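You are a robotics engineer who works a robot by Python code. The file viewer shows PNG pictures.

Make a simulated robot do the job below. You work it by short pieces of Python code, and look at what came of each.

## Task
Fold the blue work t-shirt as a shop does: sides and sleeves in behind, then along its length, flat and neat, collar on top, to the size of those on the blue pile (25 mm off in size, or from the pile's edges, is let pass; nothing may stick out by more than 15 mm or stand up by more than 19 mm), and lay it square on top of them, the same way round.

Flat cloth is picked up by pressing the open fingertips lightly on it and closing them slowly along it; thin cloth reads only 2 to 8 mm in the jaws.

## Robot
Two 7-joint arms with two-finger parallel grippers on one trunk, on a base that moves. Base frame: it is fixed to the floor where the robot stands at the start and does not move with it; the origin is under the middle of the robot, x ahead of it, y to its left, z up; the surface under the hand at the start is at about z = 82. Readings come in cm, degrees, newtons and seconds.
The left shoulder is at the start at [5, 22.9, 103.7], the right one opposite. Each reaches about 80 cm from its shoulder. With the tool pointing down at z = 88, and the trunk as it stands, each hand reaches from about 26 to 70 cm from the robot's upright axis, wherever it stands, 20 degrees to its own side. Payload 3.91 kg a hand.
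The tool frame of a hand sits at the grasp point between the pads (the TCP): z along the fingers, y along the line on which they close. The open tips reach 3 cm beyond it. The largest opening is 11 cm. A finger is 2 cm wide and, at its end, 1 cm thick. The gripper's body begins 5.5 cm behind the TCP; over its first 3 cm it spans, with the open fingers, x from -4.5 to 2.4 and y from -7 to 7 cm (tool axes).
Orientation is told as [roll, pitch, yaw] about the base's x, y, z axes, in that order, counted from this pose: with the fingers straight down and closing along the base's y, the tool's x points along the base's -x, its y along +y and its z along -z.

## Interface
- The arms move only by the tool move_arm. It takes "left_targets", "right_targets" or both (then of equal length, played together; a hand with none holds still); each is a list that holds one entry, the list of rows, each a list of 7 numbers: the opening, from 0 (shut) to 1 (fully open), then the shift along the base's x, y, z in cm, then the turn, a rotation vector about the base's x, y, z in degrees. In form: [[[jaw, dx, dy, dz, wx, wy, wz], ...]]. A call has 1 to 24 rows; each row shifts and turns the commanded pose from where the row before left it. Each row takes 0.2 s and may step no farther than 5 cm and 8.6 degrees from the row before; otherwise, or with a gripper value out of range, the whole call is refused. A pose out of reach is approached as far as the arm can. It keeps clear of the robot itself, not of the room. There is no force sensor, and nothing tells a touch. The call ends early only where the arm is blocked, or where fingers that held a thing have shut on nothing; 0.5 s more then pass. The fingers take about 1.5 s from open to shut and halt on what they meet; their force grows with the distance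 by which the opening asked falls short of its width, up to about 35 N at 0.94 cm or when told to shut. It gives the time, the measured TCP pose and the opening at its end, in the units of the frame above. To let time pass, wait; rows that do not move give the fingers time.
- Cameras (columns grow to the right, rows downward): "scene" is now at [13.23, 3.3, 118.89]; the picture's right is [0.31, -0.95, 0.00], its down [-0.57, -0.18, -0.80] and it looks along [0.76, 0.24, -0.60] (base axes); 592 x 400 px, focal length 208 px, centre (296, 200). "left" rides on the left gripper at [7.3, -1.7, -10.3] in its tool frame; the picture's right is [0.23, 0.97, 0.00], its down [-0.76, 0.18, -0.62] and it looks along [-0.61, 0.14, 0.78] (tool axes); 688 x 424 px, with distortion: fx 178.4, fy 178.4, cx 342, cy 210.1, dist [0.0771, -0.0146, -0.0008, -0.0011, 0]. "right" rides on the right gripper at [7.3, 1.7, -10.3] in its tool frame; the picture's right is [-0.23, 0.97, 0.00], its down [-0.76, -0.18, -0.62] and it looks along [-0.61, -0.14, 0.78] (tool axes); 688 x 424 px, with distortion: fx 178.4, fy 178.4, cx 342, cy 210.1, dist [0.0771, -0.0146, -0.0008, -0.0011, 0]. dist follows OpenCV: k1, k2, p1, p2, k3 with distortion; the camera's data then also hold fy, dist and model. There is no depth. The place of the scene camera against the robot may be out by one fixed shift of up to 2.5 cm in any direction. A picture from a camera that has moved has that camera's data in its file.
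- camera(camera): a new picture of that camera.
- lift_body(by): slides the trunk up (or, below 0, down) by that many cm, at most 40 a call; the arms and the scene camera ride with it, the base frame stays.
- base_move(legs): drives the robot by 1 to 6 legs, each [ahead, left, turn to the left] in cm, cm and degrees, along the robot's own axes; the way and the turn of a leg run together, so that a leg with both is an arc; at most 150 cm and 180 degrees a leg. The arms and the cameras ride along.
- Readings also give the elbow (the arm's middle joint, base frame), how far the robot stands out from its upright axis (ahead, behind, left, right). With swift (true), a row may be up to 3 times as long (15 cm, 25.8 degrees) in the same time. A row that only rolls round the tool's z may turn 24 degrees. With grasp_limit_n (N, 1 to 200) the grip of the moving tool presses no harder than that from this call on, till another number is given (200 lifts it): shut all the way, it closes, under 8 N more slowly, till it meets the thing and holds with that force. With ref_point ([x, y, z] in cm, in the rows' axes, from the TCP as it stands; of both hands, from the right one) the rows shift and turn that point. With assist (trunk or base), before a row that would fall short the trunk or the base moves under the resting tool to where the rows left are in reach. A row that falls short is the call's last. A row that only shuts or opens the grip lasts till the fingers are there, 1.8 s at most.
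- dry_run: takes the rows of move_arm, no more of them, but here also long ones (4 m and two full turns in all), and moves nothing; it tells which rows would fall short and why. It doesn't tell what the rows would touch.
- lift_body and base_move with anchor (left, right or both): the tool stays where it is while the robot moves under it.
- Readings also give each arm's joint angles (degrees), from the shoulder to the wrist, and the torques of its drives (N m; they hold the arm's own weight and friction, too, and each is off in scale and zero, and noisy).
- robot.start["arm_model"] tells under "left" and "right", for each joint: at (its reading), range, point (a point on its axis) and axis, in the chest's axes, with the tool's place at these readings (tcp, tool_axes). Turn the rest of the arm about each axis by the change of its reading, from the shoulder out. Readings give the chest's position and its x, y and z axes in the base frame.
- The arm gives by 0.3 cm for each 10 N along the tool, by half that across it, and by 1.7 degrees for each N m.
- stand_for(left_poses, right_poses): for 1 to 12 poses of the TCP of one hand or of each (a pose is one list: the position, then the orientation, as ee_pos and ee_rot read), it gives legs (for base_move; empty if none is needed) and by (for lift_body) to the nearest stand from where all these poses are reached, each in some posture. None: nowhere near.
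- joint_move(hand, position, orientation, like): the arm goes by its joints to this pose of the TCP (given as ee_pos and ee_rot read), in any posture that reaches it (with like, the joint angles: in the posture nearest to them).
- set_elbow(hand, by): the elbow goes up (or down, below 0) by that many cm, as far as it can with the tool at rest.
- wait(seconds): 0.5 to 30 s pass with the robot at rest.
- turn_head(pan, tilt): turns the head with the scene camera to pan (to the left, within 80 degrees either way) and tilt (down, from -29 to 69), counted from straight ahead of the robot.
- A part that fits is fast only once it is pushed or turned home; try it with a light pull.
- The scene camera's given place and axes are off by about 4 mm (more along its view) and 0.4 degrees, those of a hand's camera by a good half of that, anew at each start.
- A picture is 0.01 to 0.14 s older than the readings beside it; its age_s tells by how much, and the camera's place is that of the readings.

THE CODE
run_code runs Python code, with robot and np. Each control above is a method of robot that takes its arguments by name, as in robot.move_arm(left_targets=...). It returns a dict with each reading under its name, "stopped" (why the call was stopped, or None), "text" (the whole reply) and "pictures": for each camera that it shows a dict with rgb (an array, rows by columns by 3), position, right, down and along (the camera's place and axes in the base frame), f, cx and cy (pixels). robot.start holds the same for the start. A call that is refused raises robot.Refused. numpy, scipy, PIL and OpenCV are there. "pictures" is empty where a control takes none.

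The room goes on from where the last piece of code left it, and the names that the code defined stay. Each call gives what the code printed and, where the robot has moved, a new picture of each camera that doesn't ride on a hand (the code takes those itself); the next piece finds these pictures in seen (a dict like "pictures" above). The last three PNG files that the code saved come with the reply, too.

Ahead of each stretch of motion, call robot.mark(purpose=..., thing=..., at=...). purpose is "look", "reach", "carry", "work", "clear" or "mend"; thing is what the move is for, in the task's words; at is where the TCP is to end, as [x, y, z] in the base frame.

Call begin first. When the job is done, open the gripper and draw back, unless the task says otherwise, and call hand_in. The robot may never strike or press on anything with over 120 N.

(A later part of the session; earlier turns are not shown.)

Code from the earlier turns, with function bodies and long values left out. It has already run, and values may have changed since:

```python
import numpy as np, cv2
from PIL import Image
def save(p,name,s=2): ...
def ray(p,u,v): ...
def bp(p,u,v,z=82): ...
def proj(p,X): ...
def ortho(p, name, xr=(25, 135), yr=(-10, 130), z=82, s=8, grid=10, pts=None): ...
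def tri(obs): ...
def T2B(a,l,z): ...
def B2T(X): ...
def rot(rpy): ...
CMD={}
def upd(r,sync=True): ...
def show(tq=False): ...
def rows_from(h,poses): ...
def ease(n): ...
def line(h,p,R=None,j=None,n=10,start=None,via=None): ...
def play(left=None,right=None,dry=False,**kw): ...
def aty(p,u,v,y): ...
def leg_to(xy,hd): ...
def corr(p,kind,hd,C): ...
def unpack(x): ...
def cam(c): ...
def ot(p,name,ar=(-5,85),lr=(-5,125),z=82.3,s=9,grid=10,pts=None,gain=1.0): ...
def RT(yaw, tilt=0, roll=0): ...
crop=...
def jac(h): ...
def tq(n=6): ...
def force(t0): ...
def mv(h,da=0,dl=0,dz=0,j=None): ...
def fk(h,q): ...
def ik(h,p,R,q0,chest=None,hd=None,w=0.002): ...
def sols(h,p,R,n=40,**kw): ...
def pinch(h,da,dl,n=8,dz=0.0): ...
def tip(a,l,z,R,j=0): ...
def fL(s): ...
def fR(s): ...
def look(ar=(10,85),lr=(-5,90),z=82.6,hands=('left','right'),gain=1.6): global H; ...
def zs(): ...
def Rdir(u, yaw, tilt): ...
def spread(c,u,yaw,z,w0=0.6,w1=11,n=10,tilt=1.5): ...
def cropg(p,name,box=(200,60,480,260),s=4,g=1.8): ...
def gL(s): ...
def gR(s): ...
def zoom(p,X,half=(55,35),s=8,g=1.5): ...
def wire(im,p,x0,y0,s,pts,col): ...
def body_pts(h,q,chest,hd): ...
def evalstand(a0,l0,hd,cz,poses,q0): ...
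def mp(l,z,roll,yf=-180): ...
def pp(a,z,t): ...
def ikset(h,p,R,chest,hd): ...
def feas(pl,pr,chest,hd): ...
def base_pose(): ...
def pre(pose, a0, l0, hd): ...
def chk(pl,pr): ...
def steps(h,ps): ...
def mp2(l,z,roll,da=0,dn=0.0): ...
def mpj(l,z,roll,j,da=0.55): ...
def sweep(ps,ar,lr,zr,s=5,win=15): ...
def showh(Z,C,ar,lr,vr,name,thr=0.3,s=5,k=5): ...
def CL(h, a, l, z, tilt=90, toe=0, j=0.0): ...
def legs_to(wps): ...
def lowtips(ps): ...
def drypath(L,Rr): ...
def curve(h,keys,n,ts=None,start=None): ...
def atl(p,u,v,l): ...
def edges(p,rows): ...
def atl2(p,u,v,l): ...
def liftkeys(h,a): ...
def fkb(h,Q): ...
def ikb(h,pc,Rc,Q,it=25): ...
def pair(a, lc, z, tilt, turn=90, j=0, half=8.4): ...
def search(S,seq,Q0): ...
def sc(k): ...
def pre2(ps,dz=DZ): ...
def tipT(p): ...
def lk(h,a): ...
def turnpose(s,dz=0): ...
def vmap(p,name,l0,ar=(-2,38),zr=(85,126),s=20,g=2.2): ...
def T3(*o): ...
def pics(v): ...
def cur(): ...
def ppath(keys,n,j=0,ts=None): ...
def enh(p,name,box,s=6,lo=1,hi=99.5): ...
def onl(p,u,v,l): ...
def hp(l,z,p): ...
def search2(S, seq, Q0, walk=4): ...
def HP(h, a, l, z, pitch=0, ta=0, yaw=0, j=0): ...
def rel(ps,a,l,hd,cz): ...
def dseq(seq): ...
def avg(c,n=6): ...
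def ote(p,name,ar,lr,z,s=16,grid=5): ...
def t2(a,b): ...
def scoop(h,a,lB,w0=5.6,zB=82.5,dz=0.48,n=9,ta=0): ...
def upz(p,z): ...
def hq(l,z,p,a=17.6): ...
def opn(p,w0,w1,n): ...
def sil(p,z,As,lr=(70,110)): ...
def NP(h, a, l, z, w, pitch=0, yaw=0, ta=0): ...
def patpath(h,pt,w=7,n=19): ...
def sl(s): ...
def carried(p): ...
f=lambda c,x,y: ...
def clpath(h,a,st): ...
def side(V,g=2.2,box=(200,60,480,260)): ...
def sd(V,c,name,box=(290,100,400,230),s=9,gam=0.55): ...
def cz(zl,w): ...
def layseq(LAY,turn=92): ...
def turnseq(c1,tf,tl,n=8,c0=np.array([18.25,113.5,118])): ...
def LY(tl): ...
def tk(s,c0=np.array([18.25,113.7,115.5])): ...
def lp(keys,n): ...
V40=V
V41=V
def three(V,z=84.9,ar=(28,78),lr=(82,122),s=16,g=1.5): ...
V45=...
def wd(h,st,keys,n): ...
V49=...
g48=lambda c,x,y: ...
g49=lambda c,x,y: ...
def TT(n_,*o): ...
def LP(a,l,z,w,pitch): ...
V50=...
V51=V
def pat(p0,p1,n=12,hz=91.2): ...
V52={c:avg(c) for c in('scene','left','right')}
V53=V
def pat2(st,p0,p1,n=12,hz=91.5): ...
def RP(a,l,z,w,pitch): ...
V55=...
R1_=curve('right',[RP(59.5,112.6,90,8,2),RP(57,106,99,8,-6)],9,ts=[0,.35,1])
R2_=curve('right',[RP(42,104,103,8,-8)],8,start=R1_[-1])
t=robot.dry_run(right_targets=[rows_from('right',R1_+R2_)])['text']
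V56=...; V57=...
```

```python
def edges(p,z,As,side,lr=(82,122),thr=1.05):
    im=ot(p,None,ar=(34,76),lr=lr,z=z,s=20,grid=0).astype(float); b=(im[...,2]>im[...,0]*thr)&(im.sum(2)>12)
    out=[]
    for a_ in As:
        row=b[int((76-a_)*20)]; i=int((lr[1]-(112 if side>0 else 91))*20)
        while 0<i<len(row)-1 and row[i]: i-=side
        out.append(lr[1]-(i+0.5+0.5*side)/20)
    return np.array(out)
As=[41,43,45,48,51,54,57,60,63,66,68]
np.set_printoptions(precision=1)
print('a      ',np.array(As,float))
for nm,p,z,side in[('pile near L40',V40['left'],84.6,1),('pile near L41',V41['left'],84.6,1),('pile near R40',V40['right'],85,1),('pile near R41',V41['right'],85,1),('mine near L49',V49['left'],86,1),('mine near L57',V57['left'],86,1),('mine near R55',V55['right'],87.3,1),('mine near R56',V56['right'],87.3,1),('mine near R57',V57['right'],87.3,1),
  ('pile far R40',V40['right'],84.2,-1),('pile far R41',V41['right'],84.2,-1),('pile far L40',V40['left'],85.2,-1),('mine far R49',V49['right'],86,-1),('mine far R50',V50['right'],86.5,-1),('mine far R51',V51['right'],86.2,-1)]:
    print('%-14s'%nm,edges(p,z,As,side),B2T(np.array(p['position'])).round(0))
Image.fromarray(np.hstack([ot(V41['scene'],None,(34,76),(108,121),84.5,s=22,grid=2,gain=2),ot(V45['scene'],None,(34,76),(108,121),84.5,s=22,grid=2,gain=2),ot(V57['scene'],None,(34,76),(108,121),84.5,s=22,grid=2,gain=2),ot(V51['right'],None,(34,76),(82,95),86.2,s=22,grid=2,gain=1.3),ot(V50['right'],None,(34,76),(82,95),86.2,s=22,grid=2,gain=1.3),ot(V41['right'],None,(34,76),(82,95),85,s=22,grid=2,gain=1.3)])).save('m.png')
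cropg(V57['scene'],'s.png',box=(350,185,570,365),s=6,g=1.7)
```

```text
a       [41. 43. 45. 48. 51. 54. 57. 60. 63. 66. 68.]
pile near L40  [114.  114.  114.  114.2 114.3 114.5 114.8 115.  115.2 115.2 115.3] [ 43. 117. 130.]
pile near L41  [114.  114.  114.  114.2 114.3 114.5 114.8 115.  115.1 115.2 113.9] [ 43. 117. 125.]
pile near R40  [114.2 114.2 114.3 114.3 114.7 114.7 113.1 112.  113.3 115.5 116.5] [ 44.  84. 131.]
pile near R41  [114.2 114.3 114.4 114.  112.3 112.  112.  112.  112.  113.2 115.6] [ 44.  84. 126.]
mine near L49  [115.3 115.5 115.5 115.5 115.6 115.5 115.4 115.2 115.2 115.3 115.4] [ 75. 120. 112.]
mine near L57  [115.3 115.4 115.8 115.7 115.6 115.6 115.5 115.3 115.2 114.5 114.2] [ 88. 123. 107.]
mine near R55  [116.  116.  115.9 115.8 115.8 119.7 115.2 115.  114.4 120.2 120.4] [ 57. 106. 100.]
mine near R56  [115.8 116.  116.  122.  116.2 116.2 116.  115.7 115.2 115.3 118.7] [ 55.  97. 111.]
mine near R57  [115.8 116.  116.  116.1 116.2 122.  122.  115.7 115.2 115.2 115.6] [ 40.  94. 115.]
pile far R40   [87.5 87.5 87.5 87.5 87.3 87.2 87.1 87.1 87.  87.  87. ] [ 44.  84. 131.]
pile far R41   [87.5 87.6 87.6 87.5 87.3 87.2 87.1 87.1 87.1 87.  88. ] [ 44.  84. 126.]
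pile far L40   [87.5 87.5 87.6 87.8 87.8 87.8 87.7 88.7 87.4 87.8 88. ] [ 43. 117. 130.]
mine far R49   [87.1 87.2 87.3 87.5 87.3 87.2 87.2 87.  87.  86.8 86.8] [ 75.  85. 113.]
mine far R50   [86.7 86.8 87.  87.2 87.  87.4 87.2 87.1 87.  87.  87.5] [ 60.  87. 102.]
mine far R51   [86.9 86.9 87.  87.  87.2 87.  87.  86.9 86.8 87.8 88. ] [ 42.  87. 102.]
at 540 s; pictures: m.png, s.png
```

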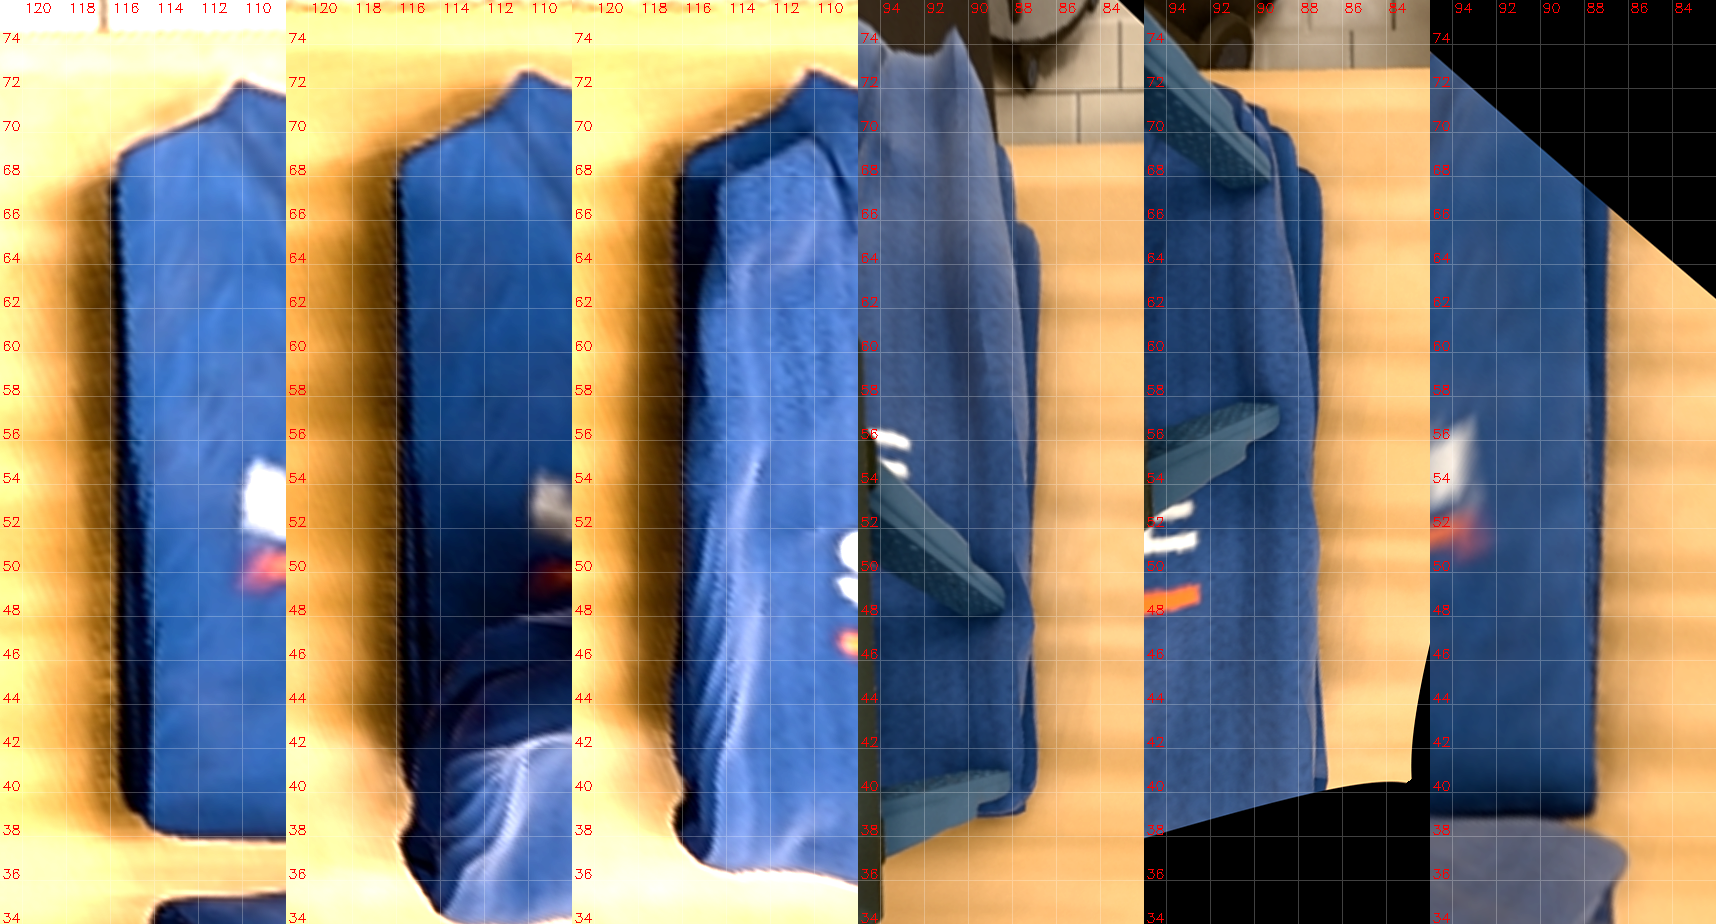

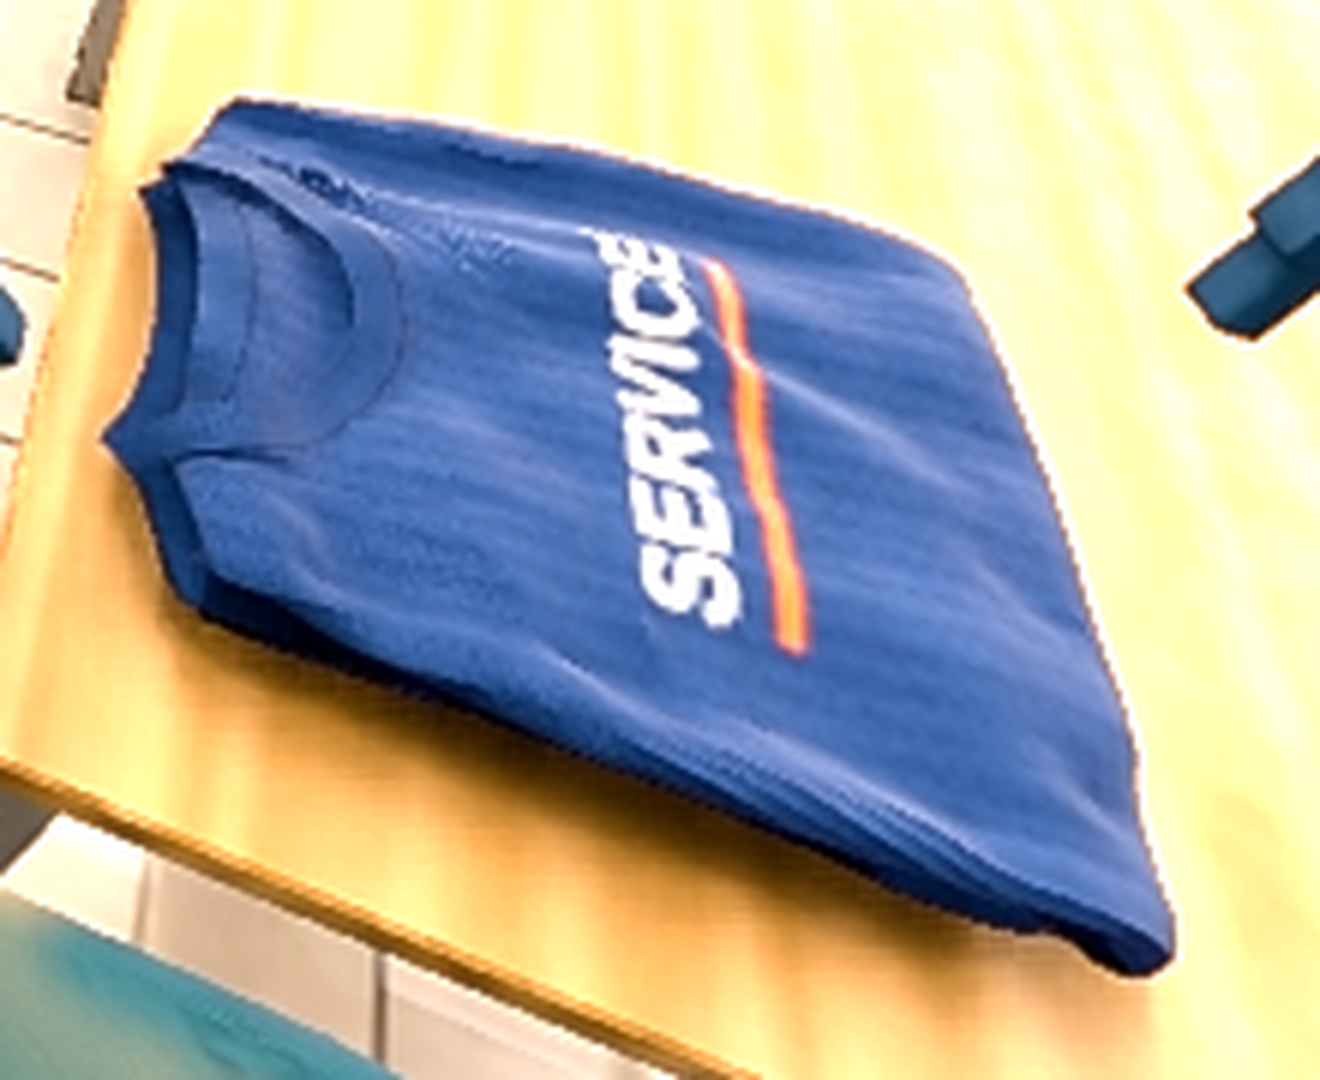

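```python
for nm,ps in(('R53/57',[V53['right'],V57['right']]),('R52/53',[V52['right'],V53['right']]),('R52/57',[V52['right'],V57['right']])):
    zz,ss=sweep(ps,(38,72),(86,100),(85.5,91),s=6,win=19)
    print(nm,'l:  ',' '.join('%5.0f'%x for x in np.arange(100,86,-1/6)[6::6]))
    for i,a_ in list(enumerate(np.arange(72,38,-1/6)))[6::18]:
        print('%11.1f'%a_,' '.join(('%5.1f'%z if s>0.5 else '    .') for z,s in zip(zz[i,6::6],ss[i,6::6])))
for z in(87.5,88.5): print('far silhouette, scene, z',z,(edges(V57['scene'],z,As,-1)-1.2),' left',edges(V57['left'],z,As[:6],-1))
gs=lambda x,y:(V57['scene'],350+x/6,185+y/6)
for n_,xy in(('pile neck near',(102,438)),('pile neck far',(140,190))): print(n_,B2T(bp(*gs(*xy),84.9)).round(1))
Image.fromarray(np.hstack([ot(V45['scene'],None,(28,78),(82,122),84.9,s=16,grid=5,gain=1.5),ot(V57['scene'],None,(28,78),(82,122),84.9,s=16,grid=5,gain=1.5),ot(V57['scene'],None,(28,78),(82,122),87.6,s=16,grid=5,gain=1.5)])).save('m.png')
```

```text
R53/57 l:      99    98    97    96    95    94    93    92    91    90    89    88    87
       71.0     .     .     .     .     .     .     .     .     .     .     .     .     .
       68.0  87.9  87.9     .     .     .     .     .     .     .     .     .     .     .
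       65.0  87.9  88.1     .     .     .  85.8  86.0  86.0     .     .     .     .     .
       62.0     .     .     .     .  88.2  88.1  87.9     .     .  88.5  88.5  88.5  88.5
       59.0  88.1  88.4  88.5  88.5  88.4  88.4     .     .  87.8  87.9  87.9  87.9  88.1
       56.0  90.6  88.2  88.5  88.5  88.5  88.4     .  87.6  87.5  87.5  87.5  87.5  87.6
       53.0  88.2  88.4  88.5  88.7  88.7     .     .  87.2  87.2  87.2  87.2  87.3  87.3
       50.0  87.8  87.8  87.8  87.6  87.5  87.0  87.0  87.0  87.0  87.0  87.0  87.0  86.9
       47.0  88.1  88.1  88.1  88.1  88.2     .  86.9  86.9  86.9  86.9  86.9  86.9     .
       44.0  88.1  88.1  88.2  88.2     .     .  86.6  86.6  86.6  86.6  86.6  86.4     .
       41.0  87.9  87.9  88.1     .     .  86.3  86.3  86.4  86.4  86.4  86.4     .     .
R52/53 l:      99    98    97    96    95    94    93    92    91    90    89    88    87
       71.0     .     .     .     .     .     .     .     .     .     .     .     .     .
       68.0  88.1  88.1  87.9     .     .     .     .     .     .     .     .     .     .
       65.0  88.7  88.7  88.5     .     .     .  85.7     .     .     .     .     .     .
       62.0     .     .     .  88.1  87.9  87.9  87.8  87.6     .     .     .     .     .
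       59.0  87.6     .  88.1  88.2  88.2  88.1  88.1     .     .     .     .     .     .
       56.0  87.5  87.8  87.9  88.5  88.5  88.4     .     .     .     .     .     .     .
       53.0  87.5     .     .  88.7  88.7  88.7  88.5     .     .     .     .     .     .
       50.0     .     .     .     .  85.5  85.7     .     .     .     .     .     .     .
       47.0  86.4     .     .     .     .     .     .     .     .     .     .     .     .
       44.0  86.4  86.6     .     .     .     .     .     .     .     .     .     .     .
       41.0     .     .     .     .     .     .     .     .     .     .     .     .     .
R52/57 l:      99    98    97    96    95    94    93    92    91    90    89    88    87
       71.0  90.9     .     .     .     .  86.9  86.9  86.9  86.9  86.9     .     .     .
       68.0  88.1     .     .     .  87.2  87.2  87.2  87.2  87.6  87.6     .     .     .
       65.0  88.4  88.4  88.4     .  85.5  85.5  87.0  87.0  88.5     .     .     .     .
       62.0  86.6  86.6  86.6  86.1  86.6  87.3  87.2  87.0     .     .     .     .     .
       59.0  86.7  86.7  87.0  88.1  87.9  87.8  87.5  87.3     .     .     .     .     .
       56.0  86.7  87.2  87.6  87.8  87.6  87.5  87.5  87.5     .     .     .     .     .
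       53.0  85.8  85.8  86.0  86.6  87.0  87.2  87.3     .     .     .     .     .     .
       50.0     .     .     .     .  85.5  85.5     .     .     .     .     .     .     .
       47.0     .     .     .     .     .     .     .     .     .     .     .     .     .
       44.0  90.5     .     .     .     .     .     .     .     .     .     .     .     .
       41.0     .     .     .     .     .     .     .     .     .     .     .     .     .
far silhouette, scene, z 87.5 [86.8 86.5 86.4 86.6 86.5 86.5 87.  87.3 88.  88.6 89. ]  left [87.2 86.7 86.5 86.8 86.5 86.5]
far silhouette, scene, z 88.5 [88.2 87.6 87.5 87.6 87.6 87.5 88.  88.3 89.  89.6 89.8]  left [91.  89.3 88.5 88.5 88.6 88.3]
pile neck near [ 72.9 110.4  84.9]
pile neck far [73.4 96.2 84.9]
at 540 s; pictures: m.png
```

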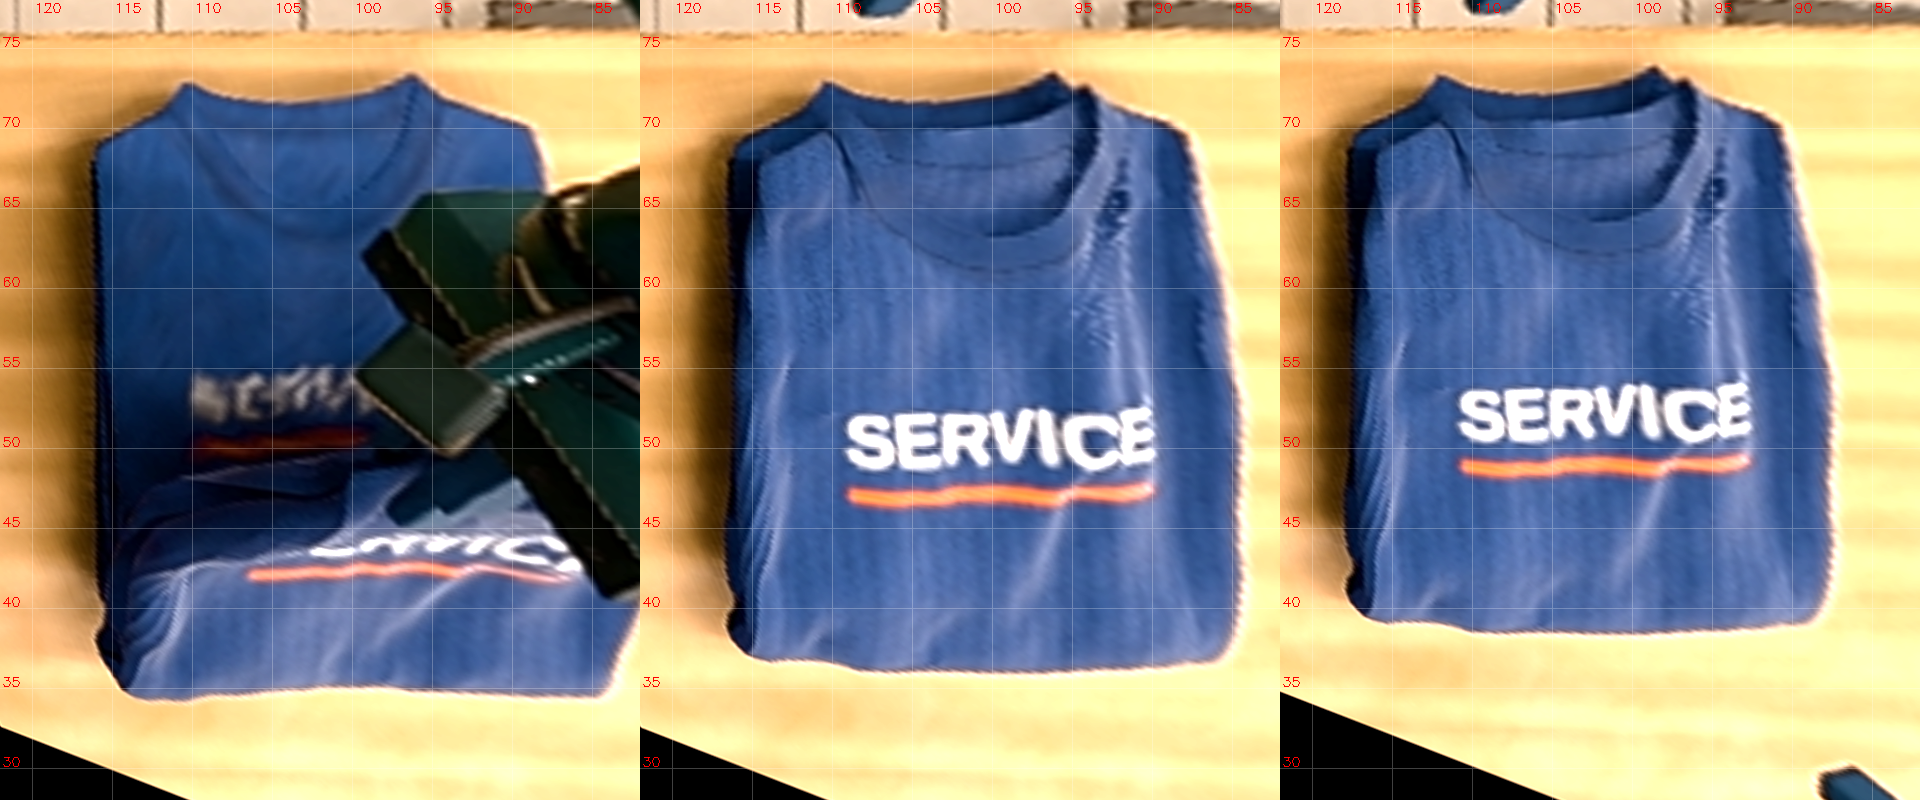

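Request:
hand_in()

```text
Handed in.
```

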